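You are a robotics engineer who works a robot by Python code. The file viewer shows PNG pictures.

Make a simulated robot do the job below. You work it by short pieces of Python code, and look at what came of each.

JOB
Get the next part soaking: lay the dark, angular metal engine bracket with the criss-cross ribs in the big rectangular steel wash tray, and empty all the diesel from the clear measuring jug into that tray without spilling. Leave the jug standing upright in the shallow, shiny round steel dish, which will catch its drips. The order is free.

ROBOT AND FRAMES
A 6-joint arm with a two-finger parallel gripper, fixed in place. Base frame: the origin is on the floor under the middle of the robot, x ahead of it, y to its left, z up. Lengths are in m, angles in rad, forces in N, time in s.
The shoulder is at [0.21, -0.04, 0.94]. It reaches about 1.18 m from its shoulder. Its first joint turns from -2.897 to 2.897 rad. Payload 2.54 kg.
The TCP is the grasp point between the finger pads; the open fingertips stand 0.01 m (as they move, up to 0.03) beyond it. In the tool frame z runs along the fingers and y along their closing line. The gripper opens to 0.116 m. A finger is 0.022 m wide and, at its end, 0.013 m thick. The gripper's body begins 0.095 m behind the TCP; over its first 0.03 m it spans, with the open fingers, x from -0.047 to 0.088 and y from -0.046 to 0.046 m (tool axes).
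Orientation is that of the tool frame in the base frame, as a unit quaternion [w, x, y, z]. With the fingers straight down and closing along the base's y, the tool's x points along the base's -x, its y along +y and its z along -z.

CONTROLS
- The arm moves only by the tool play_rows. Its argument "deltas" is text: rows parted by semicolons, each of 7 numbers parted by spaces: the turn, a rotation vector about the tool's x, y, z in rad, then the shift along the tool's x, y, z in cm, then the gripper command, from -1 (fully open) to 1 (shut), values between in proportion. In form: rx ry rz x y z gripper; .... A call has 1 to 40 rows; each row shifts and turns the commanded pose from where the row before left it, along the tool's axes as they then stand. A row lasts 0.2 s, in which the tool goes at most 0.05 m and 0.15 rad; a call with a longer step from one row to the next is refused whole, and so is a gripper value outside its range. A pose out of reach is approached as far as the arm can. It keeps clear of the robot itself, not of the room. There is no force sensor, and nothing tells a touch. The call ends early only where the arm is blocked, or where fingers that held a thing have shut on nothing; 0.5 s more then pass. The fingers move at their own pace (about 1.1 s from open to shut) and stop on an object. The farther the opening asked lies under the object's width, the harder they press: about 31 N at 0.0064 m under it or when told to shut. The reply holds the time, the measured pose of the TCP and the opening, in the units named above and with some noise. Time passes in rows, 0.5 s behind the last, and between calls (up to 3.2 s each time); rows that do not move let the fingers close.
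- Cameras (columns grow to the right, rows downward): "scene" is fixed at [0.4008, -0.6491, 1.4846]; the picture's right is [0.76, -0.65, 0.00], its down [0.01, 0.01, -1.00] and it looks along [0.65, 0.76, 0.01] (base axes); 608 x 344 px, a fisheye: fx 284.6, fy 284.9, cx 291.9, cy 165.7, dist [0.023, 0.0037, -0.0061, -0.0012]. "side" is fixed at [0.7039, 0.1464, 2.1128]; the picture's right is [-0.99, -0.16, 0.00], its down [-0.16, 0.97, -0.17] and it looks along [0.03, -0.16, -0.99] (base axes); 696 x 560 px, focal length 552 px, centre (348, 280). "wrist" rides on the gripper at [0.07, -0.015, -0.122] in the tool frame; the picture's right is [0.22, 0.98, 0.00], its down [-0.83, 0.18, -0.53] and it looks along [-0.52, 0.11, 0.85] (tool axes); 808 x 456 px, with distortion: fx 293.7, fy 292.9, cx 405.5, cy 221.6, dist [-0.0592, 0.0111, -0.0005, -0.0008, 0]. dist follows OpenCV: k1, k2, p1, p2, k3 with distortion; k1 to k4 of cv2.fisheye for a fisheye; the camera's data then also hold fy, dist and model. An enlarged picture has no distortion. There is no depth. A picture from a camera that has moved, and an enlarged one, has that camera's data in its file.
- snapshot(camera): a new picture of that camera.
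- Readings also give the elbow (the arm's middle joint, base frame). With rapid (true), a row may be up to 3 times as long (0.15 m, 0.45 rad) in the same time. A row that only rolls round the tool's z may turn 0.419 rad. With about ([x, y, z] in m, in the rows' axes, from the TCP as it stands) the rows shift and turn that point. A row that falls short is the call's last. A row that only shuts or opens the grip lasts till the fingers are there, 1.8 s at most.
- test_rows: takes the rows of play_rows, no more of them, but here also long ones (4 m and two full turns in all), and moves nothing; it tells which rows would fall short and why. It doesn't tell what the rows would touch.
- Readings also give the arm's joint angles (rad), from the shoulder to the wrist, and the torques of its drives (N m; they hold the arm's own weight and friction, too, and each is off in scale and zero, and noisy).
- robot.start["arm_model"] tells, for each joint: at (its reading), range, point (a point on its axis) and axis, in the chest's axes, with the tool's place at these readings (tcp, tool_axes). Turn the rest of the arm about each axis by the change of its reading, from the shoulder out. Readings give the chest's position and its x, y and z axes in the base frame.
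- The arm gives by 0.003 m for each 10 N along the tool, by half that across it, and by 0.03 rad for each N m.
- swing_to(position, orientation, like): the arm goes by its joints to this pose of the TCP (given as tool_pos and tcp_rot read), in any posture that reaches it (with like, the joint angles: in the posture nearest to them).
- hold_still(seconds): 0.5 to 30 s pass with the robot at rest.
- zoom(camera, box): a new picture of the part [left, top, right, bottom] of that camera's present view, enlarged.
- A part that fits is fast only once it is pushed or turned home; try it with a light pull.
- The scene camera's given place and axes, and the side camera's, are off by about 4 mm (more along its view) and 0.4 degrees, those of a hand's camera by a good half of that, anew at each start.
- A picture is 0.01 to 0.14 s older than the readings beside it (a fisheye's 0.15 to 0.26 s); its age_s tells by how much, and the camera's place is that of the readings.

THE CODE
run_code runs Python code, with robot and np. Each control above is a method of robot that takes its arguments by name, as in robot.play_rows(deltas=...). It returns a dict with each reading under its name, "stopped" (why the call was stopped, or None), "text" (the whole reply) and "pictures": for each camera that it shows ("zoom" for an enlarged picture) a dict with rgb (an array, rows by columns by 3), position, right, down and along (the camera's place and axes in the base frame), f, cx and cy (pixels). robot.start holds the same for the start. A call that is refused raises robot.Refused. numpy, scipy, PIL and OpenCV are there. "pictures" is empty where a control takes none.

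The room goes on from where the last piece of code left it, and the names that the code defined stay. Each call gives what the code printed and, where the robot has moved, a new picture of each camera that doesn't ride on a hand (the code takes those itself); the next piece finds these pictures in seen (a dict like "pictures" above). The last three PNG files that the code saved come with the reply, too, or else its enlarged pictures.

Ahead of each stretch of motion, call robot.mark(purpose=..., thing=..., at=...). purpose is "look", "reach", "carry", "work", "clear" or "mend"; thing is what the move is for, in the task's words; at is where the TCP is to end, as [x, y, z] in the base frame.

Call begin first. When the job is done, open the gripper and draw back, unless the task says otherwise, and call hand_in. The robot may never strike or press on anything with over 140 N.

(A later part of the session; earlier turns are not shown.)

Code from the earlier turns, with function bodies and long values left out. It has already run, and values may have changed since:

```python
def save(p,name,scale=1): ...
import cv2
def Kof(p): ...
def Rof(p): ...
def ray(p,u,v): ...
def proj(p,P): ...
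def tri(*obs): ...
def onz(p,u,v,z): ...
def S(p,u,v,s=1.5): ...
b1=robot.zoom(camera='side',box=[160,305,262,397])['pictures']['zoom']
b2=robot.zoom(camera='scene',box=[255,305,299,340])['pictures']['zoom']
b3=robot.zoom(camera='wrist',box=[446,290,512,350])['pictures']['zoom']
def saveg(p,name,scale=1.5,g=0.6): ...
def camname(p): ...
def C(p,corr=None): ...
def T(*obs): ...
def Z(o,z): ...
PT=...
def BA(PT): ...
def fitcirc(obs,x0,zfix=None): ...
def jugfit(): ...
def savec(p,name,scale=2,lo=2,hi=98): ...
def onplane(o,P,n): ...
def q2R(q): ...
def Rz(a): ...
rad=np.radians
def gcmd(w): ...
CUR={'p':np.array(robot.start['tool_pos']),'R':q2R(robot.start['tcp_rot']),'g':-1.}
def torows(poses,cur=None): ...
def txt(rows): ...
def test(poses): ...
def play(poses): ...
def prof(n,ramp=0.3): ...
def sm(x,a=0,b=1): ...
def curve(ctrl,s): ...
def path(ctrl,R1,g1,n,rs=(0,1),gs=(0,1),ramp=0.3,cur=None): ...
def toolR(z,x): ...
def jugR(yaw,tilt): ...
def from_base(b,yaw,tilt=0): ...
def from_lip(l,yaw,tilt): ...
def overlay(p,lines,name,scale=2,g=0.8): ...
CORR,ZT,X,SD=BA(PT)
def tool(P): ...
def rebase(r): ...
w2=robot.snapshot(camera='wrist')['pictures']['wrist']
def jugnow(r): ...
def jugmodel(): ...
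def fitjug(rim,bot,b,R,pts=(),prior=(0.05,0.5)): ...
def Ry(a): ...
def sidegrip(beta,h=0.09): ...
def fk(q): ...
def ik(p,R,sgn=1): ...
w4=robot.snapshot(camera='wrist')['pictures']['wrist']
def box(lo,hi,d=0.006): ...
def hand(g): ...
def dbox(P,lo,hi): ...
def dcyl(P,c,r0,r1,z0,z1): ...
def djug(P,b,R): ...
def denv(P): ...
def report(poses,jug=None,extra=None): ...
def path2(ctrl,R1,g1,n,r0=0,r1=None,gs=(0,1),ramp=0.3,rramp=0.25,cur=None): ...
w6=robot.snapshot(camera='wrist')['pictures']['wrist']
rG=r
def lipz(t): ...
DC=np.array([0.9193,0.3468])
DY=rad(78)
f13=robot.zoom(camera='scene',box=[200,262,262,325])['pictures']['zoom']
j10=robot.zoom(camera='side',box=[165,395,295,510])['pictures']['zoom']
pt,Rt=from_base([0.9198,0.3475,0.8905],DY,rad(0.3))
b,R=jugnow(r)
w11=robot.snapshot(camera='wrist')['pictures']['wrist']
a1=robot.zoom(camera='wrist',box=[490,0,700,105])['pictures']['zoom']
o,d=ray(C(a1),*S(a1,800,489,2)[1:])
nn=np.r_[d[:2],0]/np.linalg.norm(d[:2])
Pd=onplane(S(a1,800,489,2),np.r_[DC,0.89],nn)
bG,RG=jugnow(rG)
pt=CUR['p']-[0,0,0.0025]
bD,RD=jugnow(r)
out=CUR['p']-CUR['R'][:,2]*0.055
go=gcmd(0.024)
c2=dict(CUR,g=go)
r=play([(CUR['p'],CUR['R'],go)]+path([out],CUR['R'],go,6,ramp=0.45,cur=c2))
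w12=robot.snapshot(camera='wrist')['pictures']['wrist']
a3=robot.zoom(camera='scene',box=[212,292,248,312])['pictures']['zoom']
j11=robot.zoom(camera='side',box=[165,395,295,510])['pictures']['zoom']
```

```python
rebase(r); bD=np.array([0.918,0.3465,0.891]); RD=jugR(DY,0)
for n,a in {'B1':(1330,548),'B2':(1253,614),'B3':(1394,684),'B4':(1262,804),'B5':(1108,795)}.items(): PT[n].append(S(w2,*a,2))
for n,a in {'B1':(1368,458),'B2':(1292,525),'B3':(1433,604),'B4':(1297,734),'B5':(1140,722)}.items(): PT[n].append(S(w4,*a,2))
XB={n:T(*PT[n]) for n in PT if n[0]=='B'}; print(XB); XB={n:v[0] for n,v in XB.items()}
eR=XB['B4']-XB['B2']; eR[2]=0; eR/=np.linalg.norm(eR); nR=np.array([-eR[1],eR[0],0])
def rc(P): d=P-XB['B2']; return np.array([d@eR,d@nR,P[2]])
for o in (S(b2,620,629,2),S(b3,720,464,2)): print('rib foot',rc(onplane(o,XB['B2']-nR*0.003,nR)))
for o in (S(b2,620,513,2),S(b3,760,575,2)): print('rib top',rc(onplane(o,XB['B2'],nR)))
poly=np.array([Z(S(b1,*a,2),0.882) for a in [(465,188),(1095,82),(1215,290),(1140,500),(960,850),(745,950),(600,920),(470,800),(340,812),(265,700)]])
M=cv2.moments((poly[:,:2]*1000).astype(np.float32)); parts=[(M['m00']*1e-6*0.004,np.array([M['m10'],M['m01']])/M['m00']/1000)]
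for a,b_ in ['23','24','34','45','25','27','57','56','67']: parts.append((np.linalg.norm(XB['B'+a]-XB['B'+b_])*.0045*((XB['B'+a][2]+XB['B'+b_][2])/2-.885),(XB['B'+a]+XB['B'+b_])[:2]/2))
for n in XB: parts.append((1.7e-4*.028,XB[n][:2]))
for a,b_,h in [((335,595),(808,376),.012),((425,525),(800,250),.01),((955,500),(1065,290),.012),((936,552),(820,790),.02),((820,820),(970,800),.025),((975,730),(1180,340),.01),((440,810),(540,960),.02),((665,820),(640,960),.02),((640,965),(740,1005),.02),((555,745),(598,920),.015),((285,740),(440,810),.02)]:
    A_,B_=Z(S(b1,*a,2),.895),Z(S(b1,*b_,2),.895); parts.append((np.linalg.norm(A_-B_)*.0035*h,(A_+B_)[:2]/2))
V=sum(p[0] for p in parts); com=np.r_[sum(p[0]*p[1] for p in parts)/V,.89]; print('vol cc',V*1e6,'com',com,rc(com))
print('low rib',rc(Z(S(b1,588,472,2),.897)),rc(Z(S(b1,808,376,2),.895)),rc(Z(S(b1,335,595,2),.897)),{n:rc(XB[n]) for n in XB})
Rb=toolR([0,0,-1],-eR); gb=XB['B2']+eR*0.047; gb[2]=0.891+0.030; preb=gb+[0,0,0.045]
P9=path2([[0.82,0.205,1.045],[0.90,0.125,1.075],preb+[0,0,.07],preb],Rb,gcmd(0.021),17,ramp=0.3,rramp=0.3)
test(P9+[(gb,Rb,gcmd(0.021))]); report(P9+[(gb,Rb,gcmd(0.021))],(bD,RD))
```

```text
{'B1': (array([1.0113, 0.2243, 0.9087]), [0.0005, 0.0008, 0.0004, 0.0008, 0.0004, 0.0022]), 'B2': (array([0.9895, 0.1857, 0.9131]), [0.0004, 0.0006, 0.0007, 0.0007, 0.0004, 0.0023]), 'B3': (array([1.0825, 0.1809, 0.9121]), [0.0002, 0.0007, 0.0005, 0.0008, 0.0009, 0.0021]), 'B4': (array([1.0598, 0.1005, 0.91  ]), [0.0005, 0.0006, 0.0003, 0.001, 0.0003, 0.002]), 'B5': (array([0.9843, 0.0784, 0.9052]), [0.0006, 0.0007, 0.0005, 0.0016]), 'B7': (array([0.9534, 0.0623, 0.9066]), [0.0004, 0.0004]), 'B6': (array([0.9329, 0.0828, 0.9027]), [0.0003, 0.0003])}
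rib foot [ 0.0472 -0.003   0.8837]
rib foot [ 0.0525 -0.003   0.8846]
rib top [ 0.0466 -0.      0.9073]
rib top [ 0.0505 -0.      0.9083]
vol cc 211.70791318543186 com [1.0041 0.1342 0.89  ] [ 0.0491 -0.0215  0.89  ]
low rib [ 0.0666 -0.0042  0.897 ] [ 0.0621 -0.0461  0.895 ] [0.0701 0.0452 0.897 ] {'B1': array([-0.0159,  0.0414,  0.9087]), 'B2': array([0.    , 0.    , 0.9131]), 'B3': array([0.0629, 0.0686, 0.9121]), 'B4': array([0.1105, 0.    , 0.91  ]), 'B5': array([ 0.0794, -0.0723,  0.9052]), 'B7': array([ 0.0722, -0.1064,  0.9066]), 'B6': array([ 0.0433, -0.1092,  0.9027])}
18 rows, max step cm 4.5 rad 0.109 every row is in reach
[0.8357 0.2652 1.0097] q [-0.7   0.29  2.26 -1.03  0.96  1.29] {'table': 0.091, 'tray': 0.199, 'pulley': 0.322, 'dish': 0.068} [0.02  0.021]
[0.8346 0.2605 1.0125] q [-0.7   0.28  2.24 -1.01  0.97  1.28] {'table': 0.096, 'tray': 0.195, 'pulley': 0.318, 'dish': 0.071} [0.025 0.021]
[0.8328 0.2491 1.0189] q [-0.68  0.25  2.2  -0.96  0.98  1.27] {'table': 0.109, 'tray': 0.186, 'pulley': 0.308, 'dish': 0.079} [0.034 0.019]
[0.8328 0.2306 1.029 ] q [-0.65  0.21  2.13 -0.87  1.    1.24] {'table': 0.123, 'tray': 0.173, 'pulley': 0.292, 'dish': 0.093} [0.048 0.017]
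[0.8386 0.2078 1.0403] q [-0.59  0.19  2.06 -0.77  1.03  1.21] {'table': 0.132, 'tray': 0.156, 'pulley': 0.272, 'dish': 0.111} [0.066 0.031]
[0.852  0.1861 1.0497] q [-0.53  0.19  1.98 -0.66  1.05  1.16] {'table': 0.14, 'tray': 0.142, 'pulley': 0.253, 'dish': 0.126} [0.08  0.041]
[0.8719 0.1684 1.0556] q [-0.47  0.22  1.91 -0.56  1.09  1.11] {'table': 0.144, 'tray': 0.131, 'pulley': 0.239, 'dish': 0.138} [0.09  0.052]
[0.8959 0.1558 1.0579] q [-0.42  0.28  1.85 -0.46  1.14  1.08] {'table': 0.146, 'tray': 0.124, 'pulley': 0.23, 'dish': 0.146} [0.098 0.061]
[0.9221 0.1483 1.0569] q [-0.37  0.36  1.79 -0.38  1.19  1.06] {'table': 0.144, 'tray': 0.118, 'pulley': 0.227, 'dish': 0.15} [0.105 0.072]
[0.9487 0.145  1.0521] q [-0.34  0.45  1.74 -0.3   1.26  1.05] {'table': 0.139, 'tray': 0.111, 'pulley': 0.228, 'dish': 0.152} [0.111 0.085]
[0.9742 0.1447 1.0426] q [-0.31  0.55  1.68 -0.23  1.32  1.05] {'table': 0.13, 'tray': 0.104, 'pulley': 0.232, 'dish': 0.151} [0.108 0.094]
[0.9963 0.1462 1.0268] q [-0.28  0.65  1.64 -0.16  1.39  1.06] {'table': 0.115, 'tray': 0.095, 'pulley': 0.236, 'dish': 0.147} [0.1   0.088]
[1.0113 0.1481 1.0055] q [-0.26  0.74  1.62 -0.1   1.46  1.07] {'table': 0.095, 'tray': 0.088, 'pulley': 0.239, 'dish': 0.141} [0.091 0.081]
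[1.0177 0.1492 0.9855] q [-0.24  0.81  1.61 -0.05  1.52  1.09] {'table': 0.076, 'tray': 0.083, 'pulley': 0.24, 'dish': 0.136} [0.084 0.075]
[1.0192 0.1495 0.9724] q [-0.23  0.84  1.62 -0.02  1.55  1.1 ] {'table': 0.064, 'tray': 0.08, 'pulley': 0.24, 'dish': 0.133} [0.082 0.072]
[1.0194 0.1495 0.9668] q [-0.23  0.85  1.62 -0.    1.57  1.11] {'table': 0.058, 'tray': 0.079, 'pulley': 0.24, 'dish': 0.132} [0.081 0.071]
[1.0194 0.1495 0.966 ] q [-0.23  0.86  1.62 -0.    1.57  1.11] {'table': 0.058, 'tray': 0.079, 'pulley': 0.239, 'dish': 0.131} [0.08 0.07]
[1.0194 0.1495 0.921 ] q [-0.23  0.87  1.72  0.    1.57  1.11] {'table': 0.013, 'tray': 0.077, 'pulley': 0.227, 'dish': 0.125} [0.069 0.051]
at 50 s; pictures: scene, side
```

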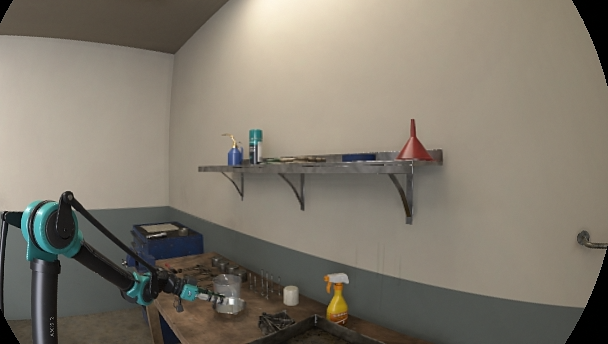

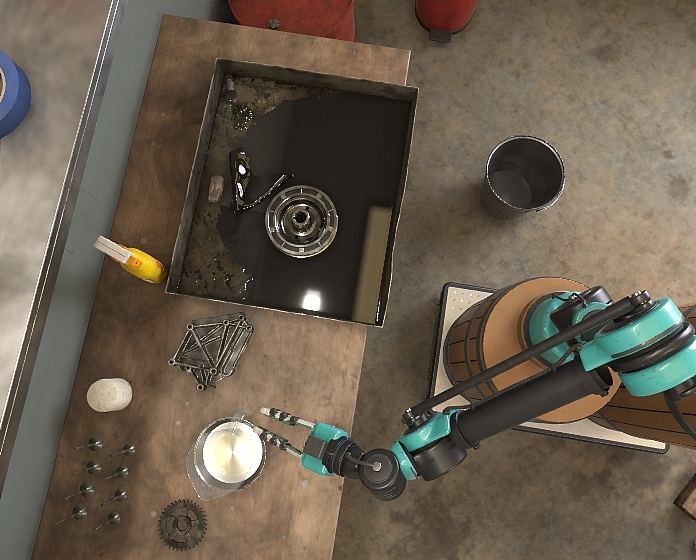

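```python
robot.mark(purpose='reach',thing='engine bracket',at=[float(v) for v in gb])
r=play(P9)
w13=robot.snapshot(camera='wrist')['pictures']['wrist']; saveg(w13,'o1.png',2,0.75)
a4=robot.zoom(camera='wrist',box=[290,20,520,260])['pictures']['zoom']; saveg(a4,'o2.png',2,0.7)
a5=robot.zoom(camera='scene',box=[252,295,302,340])['pictures']['zoom']; saveg(a5,'o3.png',2,0.7)
```

```text
clock: 53.5
tool_pos: [1.0183, 0.1468, 0.9677]
tcp_rot: [-0.001, 0.427, 0.904, -0.001]
finger_gap: 0.0207
joint angles: [-0.229, 0.852, 0.0, 1.62, -0.002, 1.573, 1.11]
joint torques: [-0.94, -39.11, 0.19, -14.99, -0.05, -0.01, -0.07]
elbow: [0.5378, 0.0355, 1.2333]
joints allow a turn about the tool's z of: [1.745, -4.014]
chest position: [0.2108, 0.0, 0.9388]
chest axes: [[1.0, 0.0, -0.0011], [0.0, 1.0, -0.0003], [0.0011, 0.0003, 1.0]]
stopped None pos err [-0.0011 -0.0027  0.0017] rot err [-0.001   0.0027 -0.0019]
at 54 s; pictures: scene, side, o1.png, o2.png, o3.png
```

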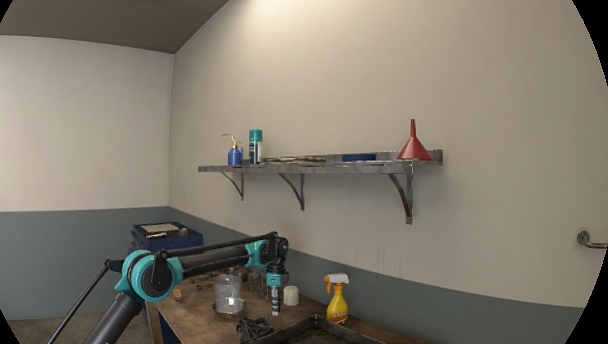

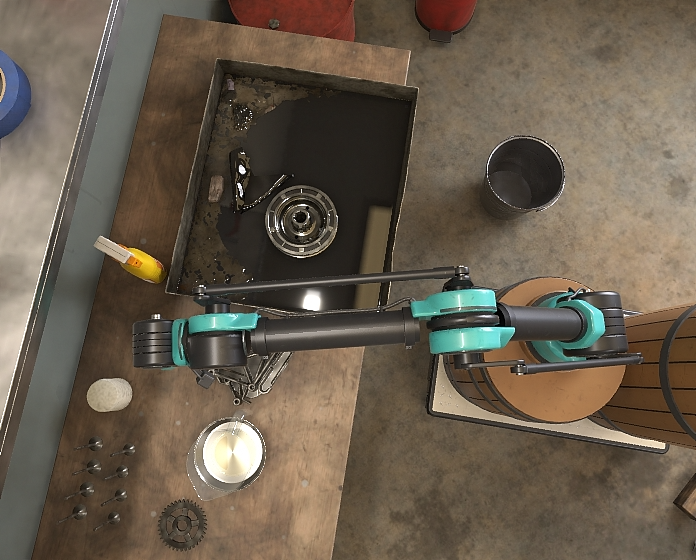

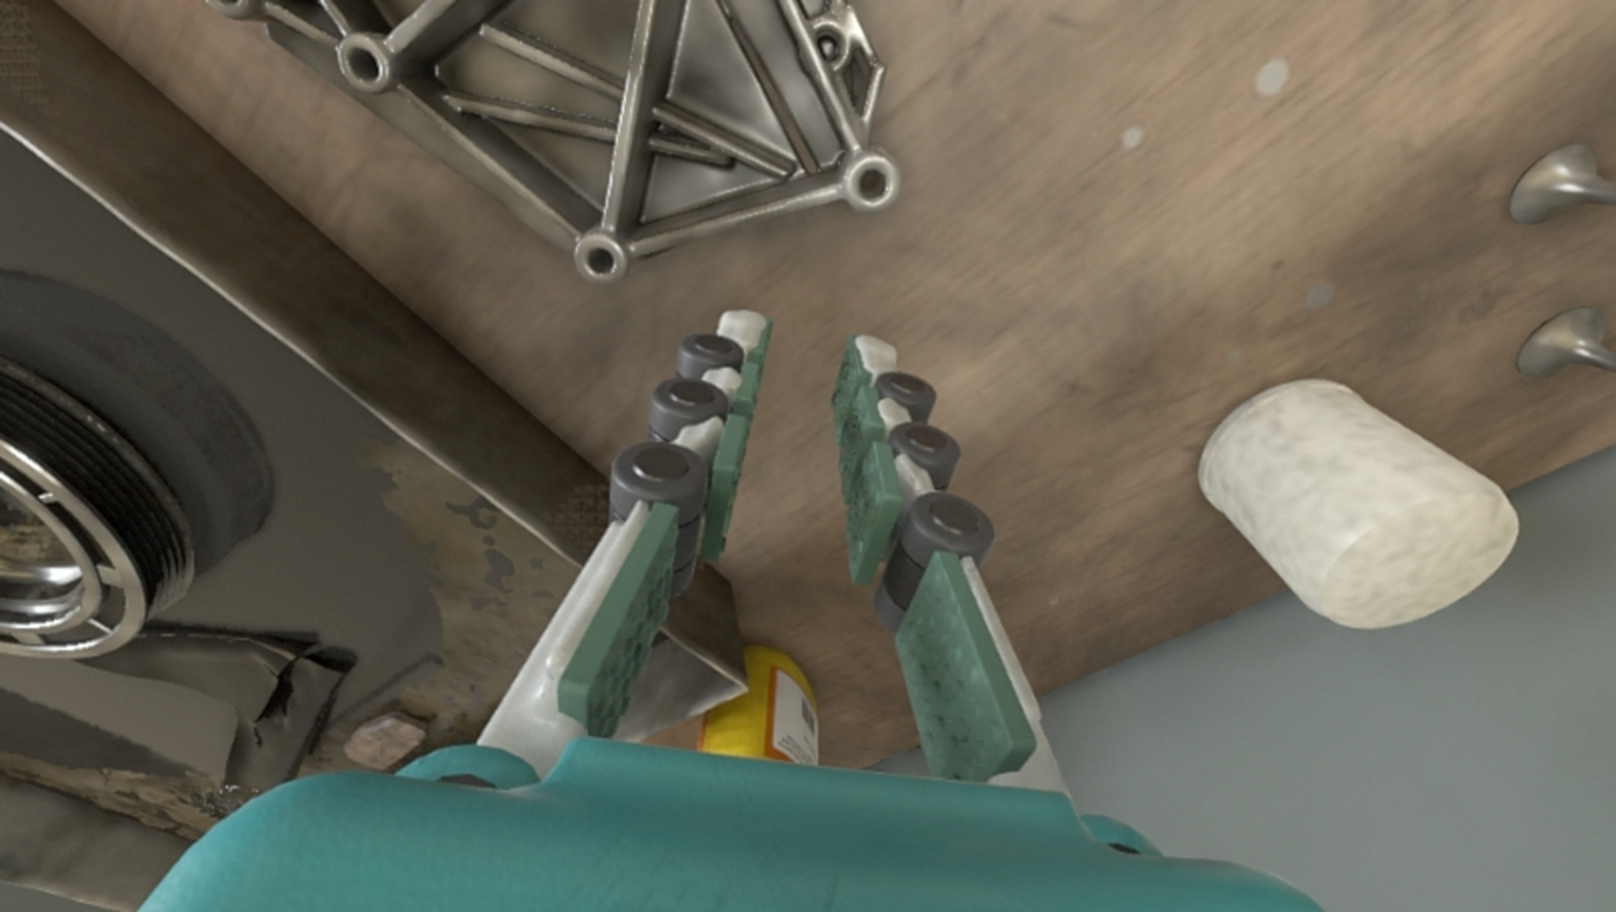

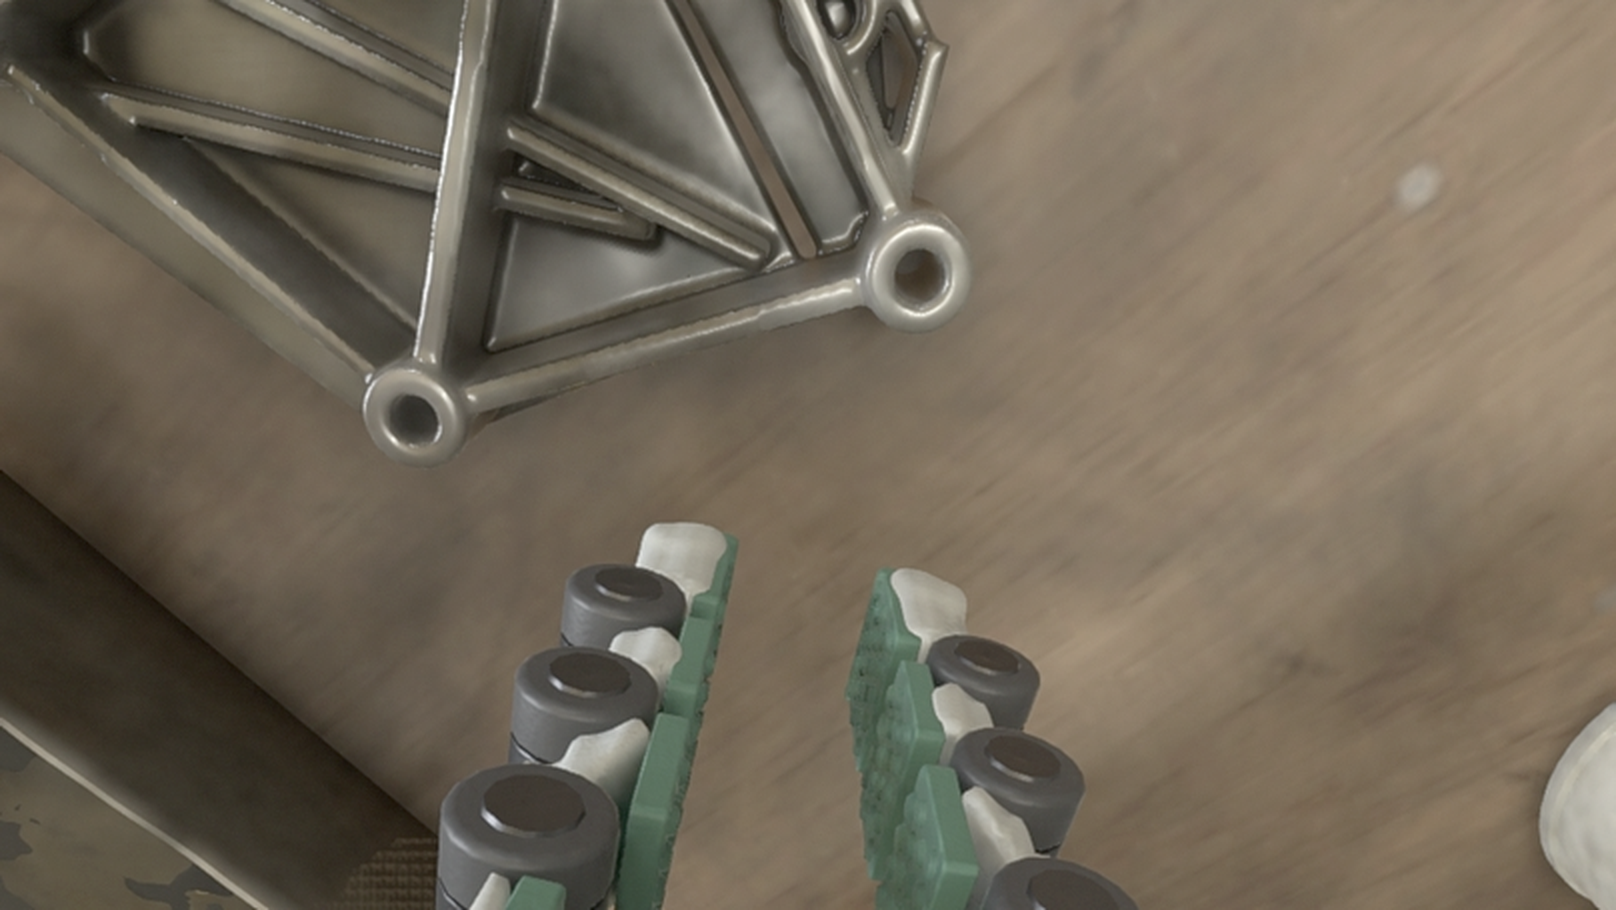

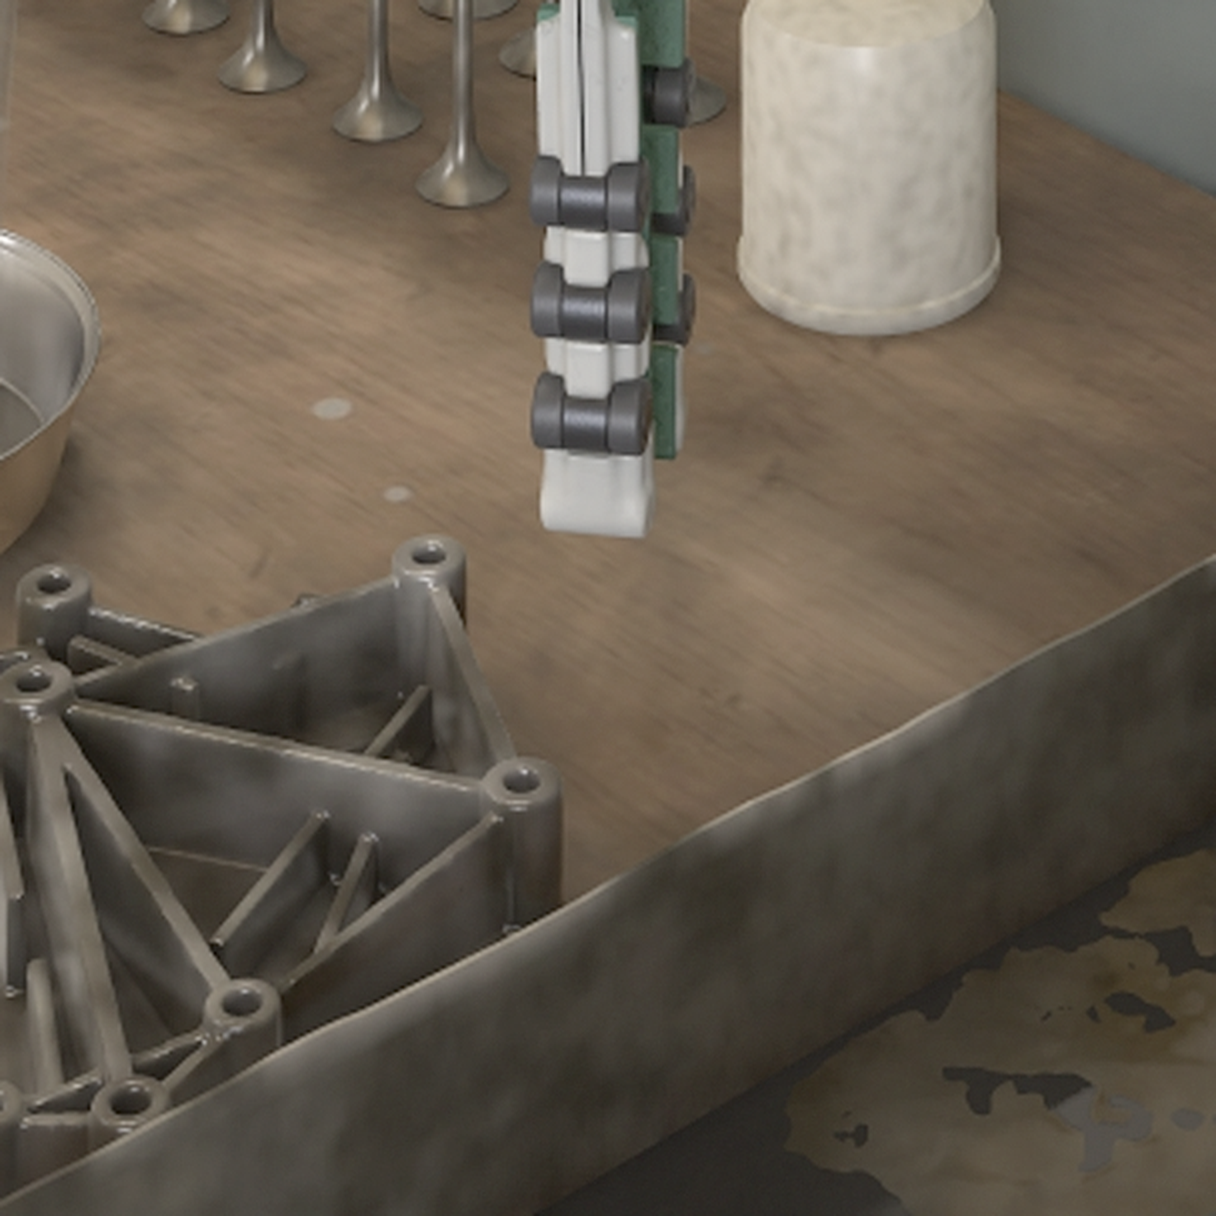

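```python
r=robot.hold_still(seconds=0.5); print(r['text']); rebase(r)
w14=robot.snapshot(camera='wrist')['pictures']['wrist']; saveg(w14,'o1.png',2,0.75)
a6=robot.zoom(camera='scene',box=[222,300,284,344])['pictures']['zoom']; saveg(a6,'o2.png',2,0.7)
a7=robot.zoom(camera='side',box=[185,330,310,435])['pictures']['zoom']; saveg(a7,'o3.png',2,0.7)
for n,a,c in [('B3',(872,181),(428,554)),('B4',(601,258),(521,779)),('B5',(364,64),(241,999))]:
    print(n,T(S(w13,*a,2),S(a5,*c,2)),Z(S(w13,*a,2),XB[n][2]),Z(S(a5,*c,2),X[n][2]),XB[n])
print('B2',Z(S(a5,35,681,2),X['B2'][2]),'B1',Z(S(a5,54,582,2),X['B1'][2]))
print('marks',Z(S(w13,1132,138,2),ZT),X['T4'],Z(S(w13,1272,77,2),ZT),X['T5'])
```

```text
clock: 54.1
tool_pos: [1.0184, 0.1469, 0.9678]
tcp_rot: [0.0, 0.427, 0.904, -0.001]
finger_gap: 0.0207
joint angles: [-0.229, 0.852, 0.0, 1.62, -0.002, 1.571, 1.11]
joint torques: [-1.54, -39.77, 0.09, -15.17, -0.02, 0.03, 0.0]
elbow: [0.5332, 0.0366, 1.2313]
chest position: [0.2108, 0.0, 0.9388]
chest axes: [[1.0, 0.0, -0.0011], [0.0, 1.0, -0.0003], [0.0011, 0.0003, 1.0]]
B3 (array([0.9956, 0.1896, 0.9116]), [0.0, 0.0]) [0.9955 0.1896 0.9121] [0.996  0.1902 0.9111] [1.0825 0.1809 0.9121]
B4 (array([0.9635, 0.1122, 0.9096]), [0.0003, 0.0003]) [0.9633 0.1125 0.91  ] [0.9642 0.1126 0.9092] [1.0598 0.1005 0.91  ]
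B5 (array([0.8864, 0.0989, 0.9047]), [0.0002, 0.0002]) [0.8864 0.0993 0.9052] [0.8864 0.0984 0.9049] [0.9843 0.0784 0.9052]
B2 [0.9034 0.204  0.9129] B1 [0.9302 0.2412 0.908 ]
marks [1.0414 0.2644 0.8786] [1.0395 0.2643 0.8787] [1.0514 0.3078 0.8786] [1.0499 0.3073 0.8786]
at 54 s; pictures: scene, side, o1.png, o2.png, o3.png
```

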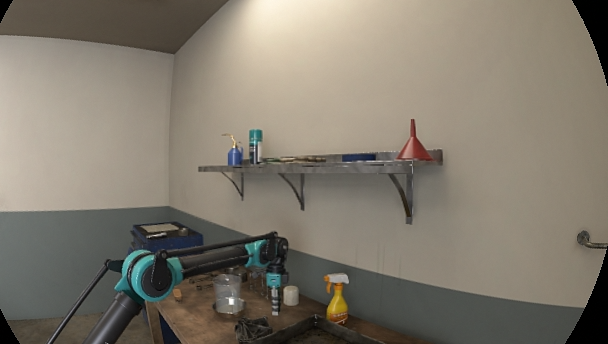

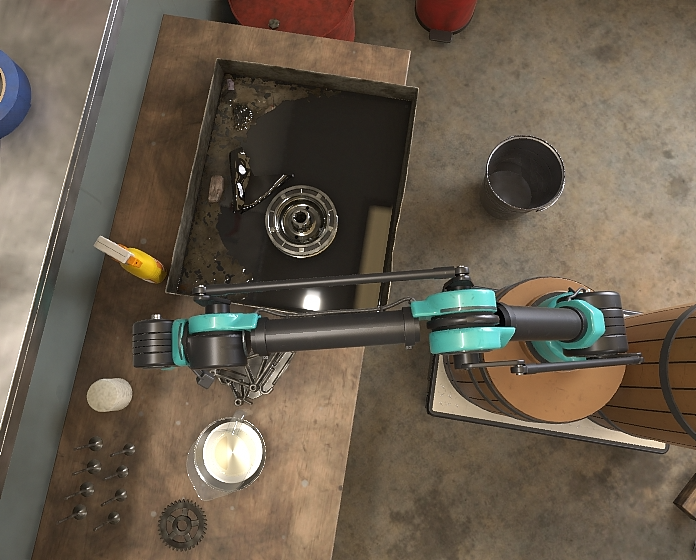

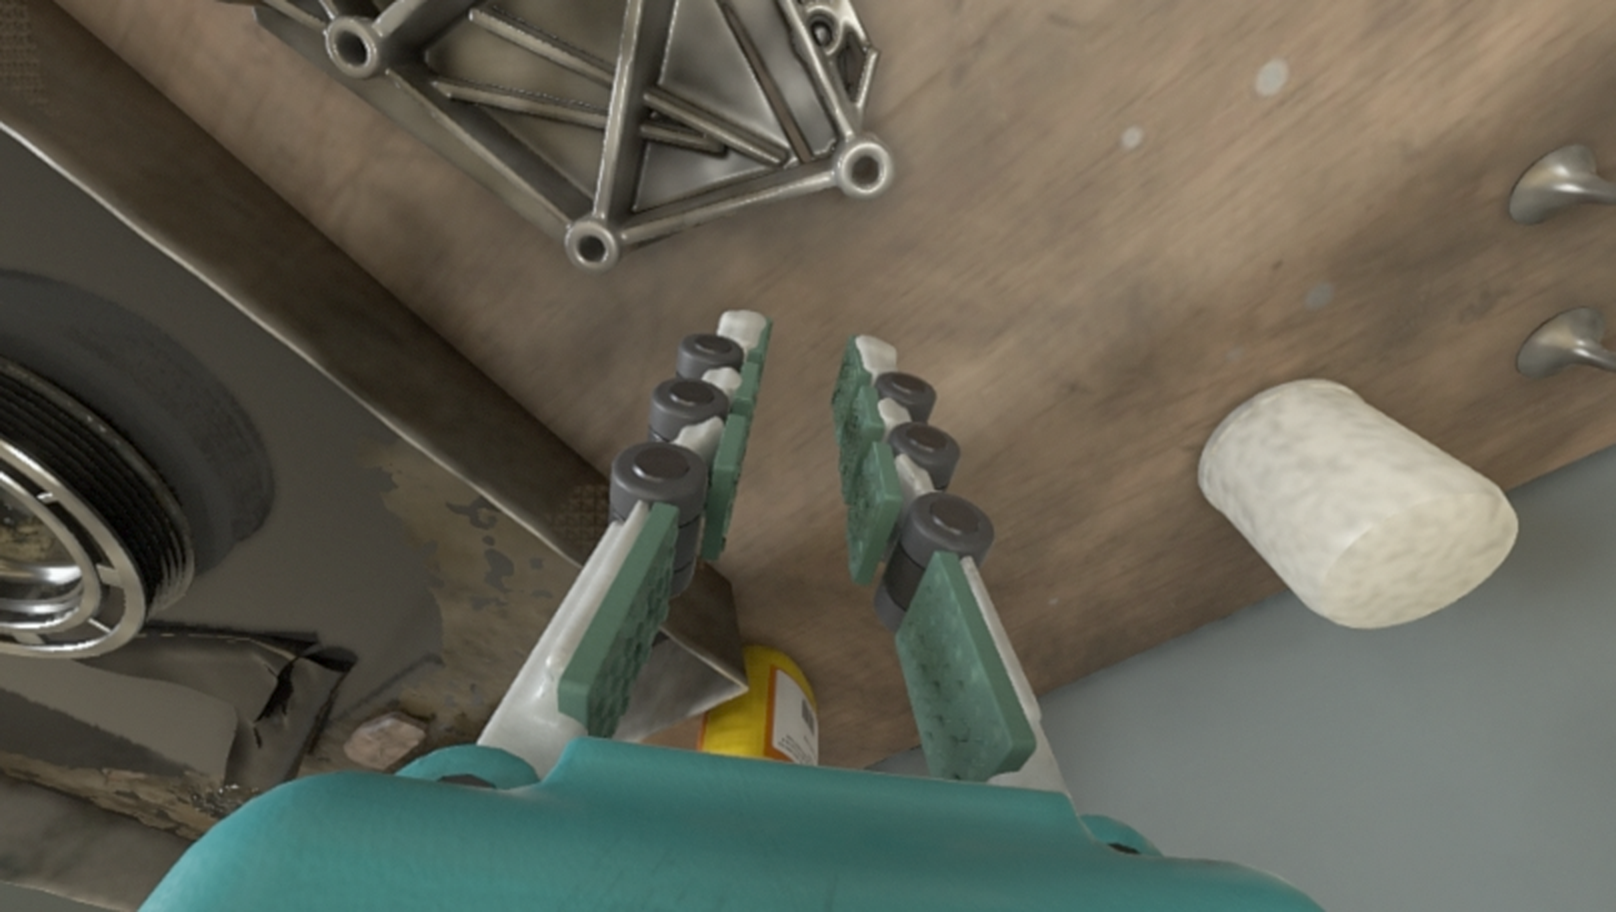

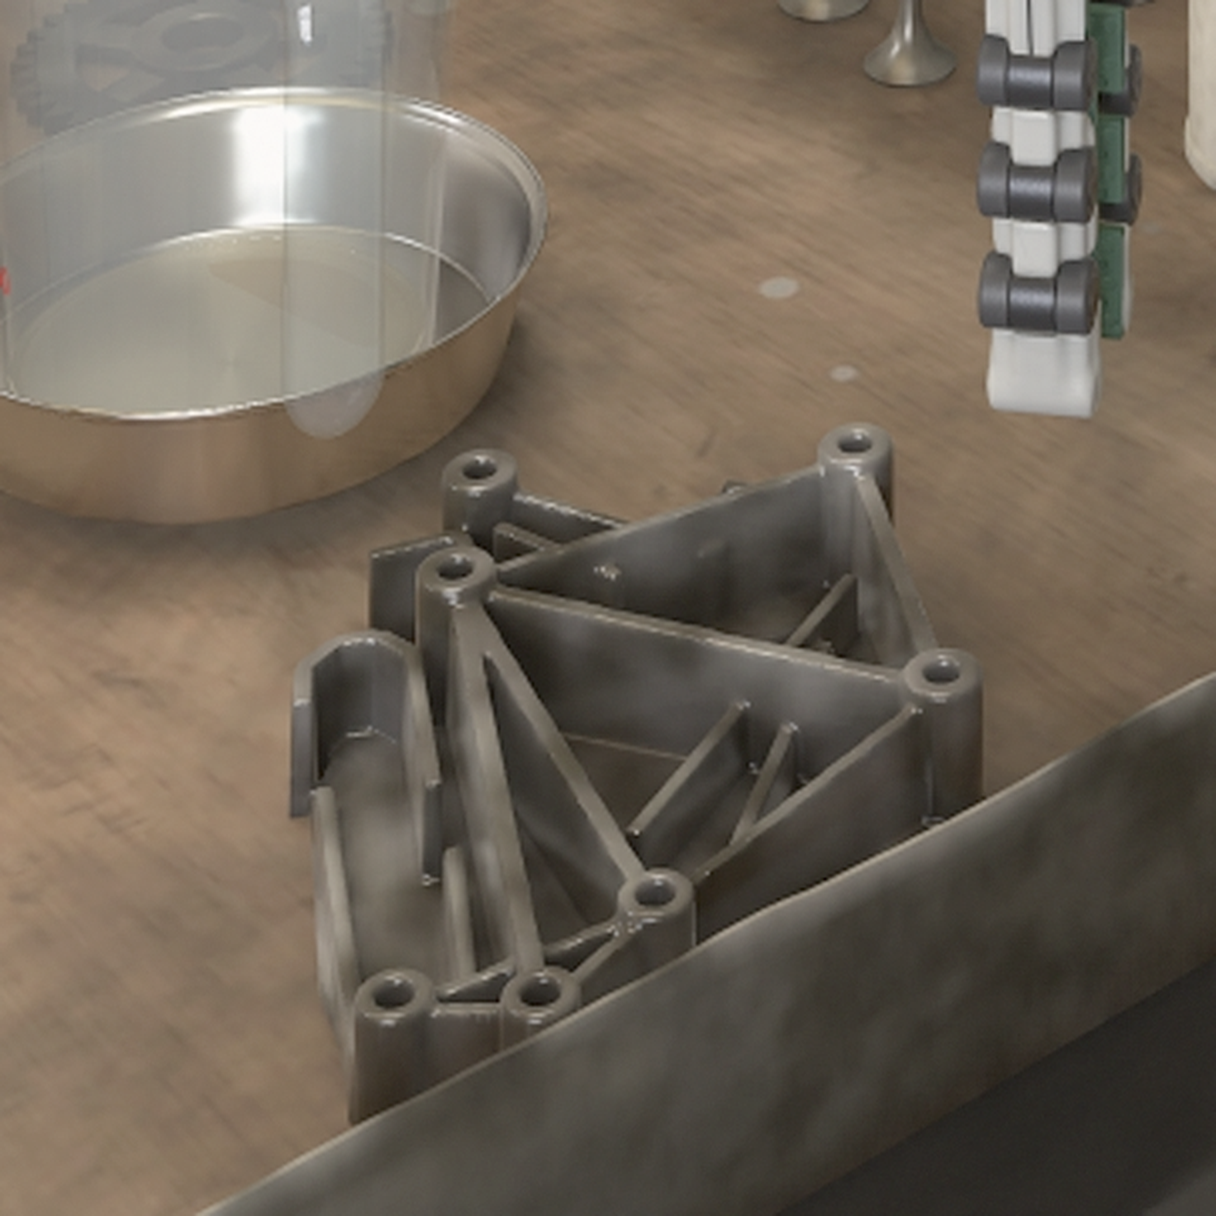

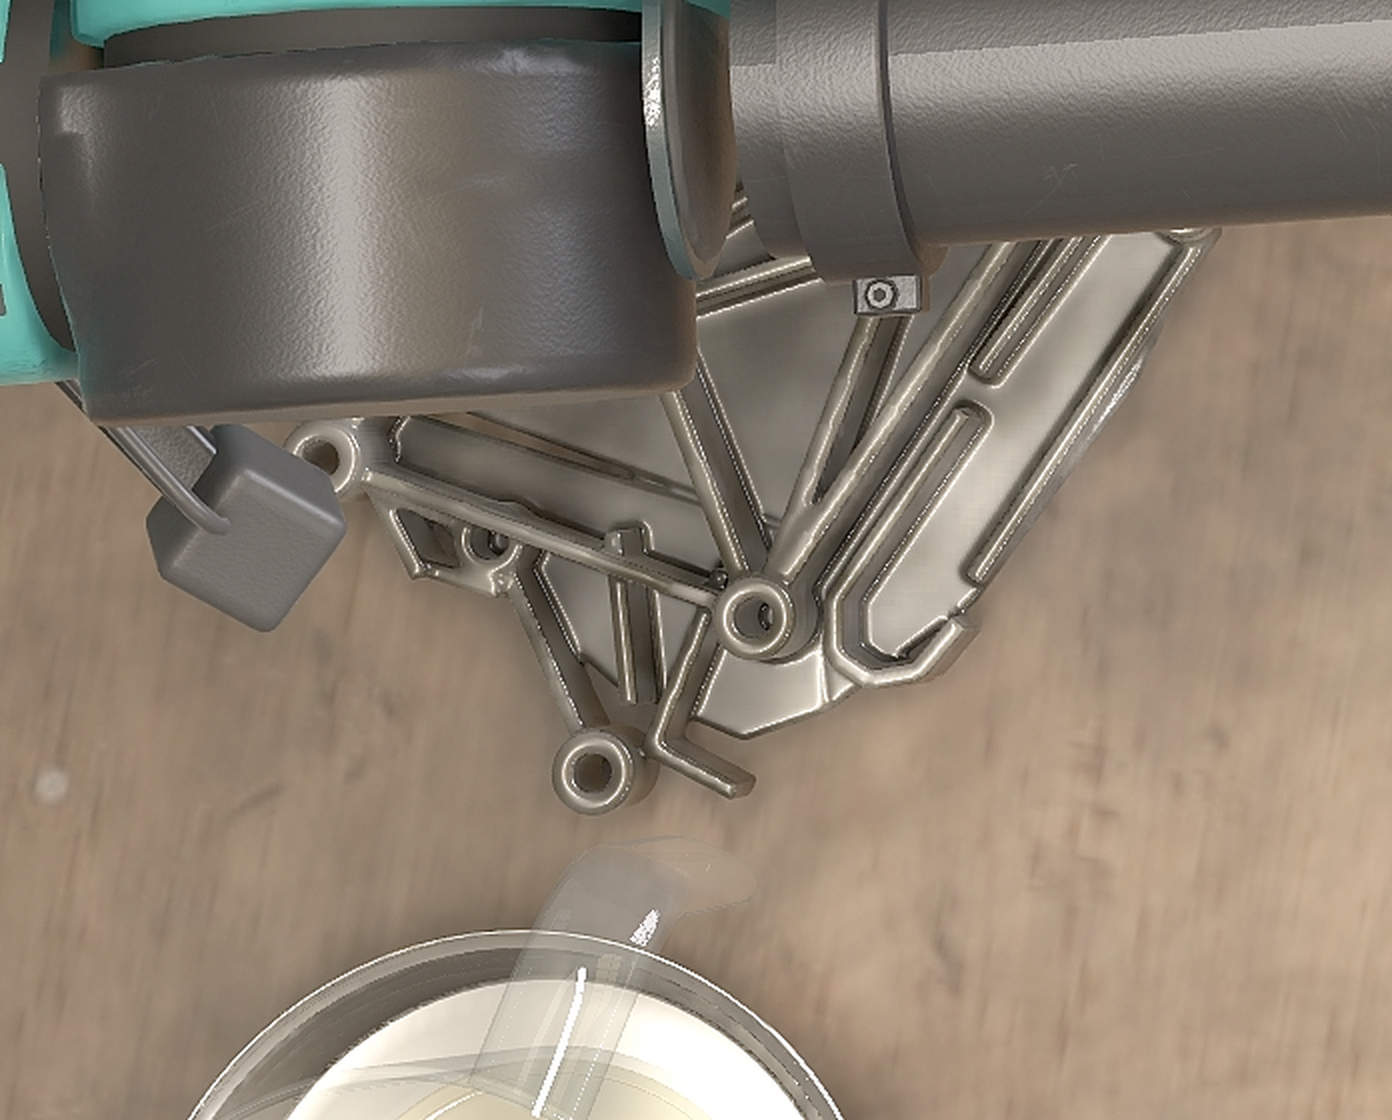

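```python
r=robot.hold_still(seconds=1.0); rebase(r)
w15=robot.snapshot(camera='wrist')['pictures']['wrist']; saveg(w15,'o1.png',2,0.75)
a8=robot.zoom(camera='scene',box=[222,300,284,344])['pictures']['zoom']; saveg(a8,'o2.png',2,0.7)
a9=robot.zoom(camera='side',box=[185,330,310,435])['pictures']['zoom']; saveg(a9,'o3.png',2,0.7)
def shift(p,q,u,v,h=14,m=25):
    A_=cv2.cvtColor(np.asarray(p['rgb']).astype(np.uint8),cv2.COLOR_RGB2GRAY);B_=cv2.cvtColor(np.asarray(q['rgb']).astype(np.uint8),cv2.COLOR_RGB2GRAY)
    B_=cv2.copyMakeBorder(B_,m,m,m,m,cv2.BORDER_REPLICATE); u,v=int(u),int(v)
    res=cv2.matchTemplate(B_[v-h:v+h+2*m,u-h:u+h+2*m],A_[v-h:v+h,u-h:u+h],cv2.TM_CCOEFF_NORMED); _,mx,_,loc=cv2.minMaxLoc(res); return loc[0]-m,loc[1]-m,round(mx,2)
print([shift(w14,w15,u/2,v/2) for u,v in [(864,168),(592,244),(353,46)]],[shift(a7,a9,u/2,v/2,22) for u,v in [(754,617),(593,772)]])
```

```text
[(0, 0, 1.0), (0, 0, 1.0), (0, 0, 1.0)] [(0, 0, 1.0), (0, 0, 1.0)]
at 55 s; pictures: scene, side, o1.png, o2.png, o3.png
```

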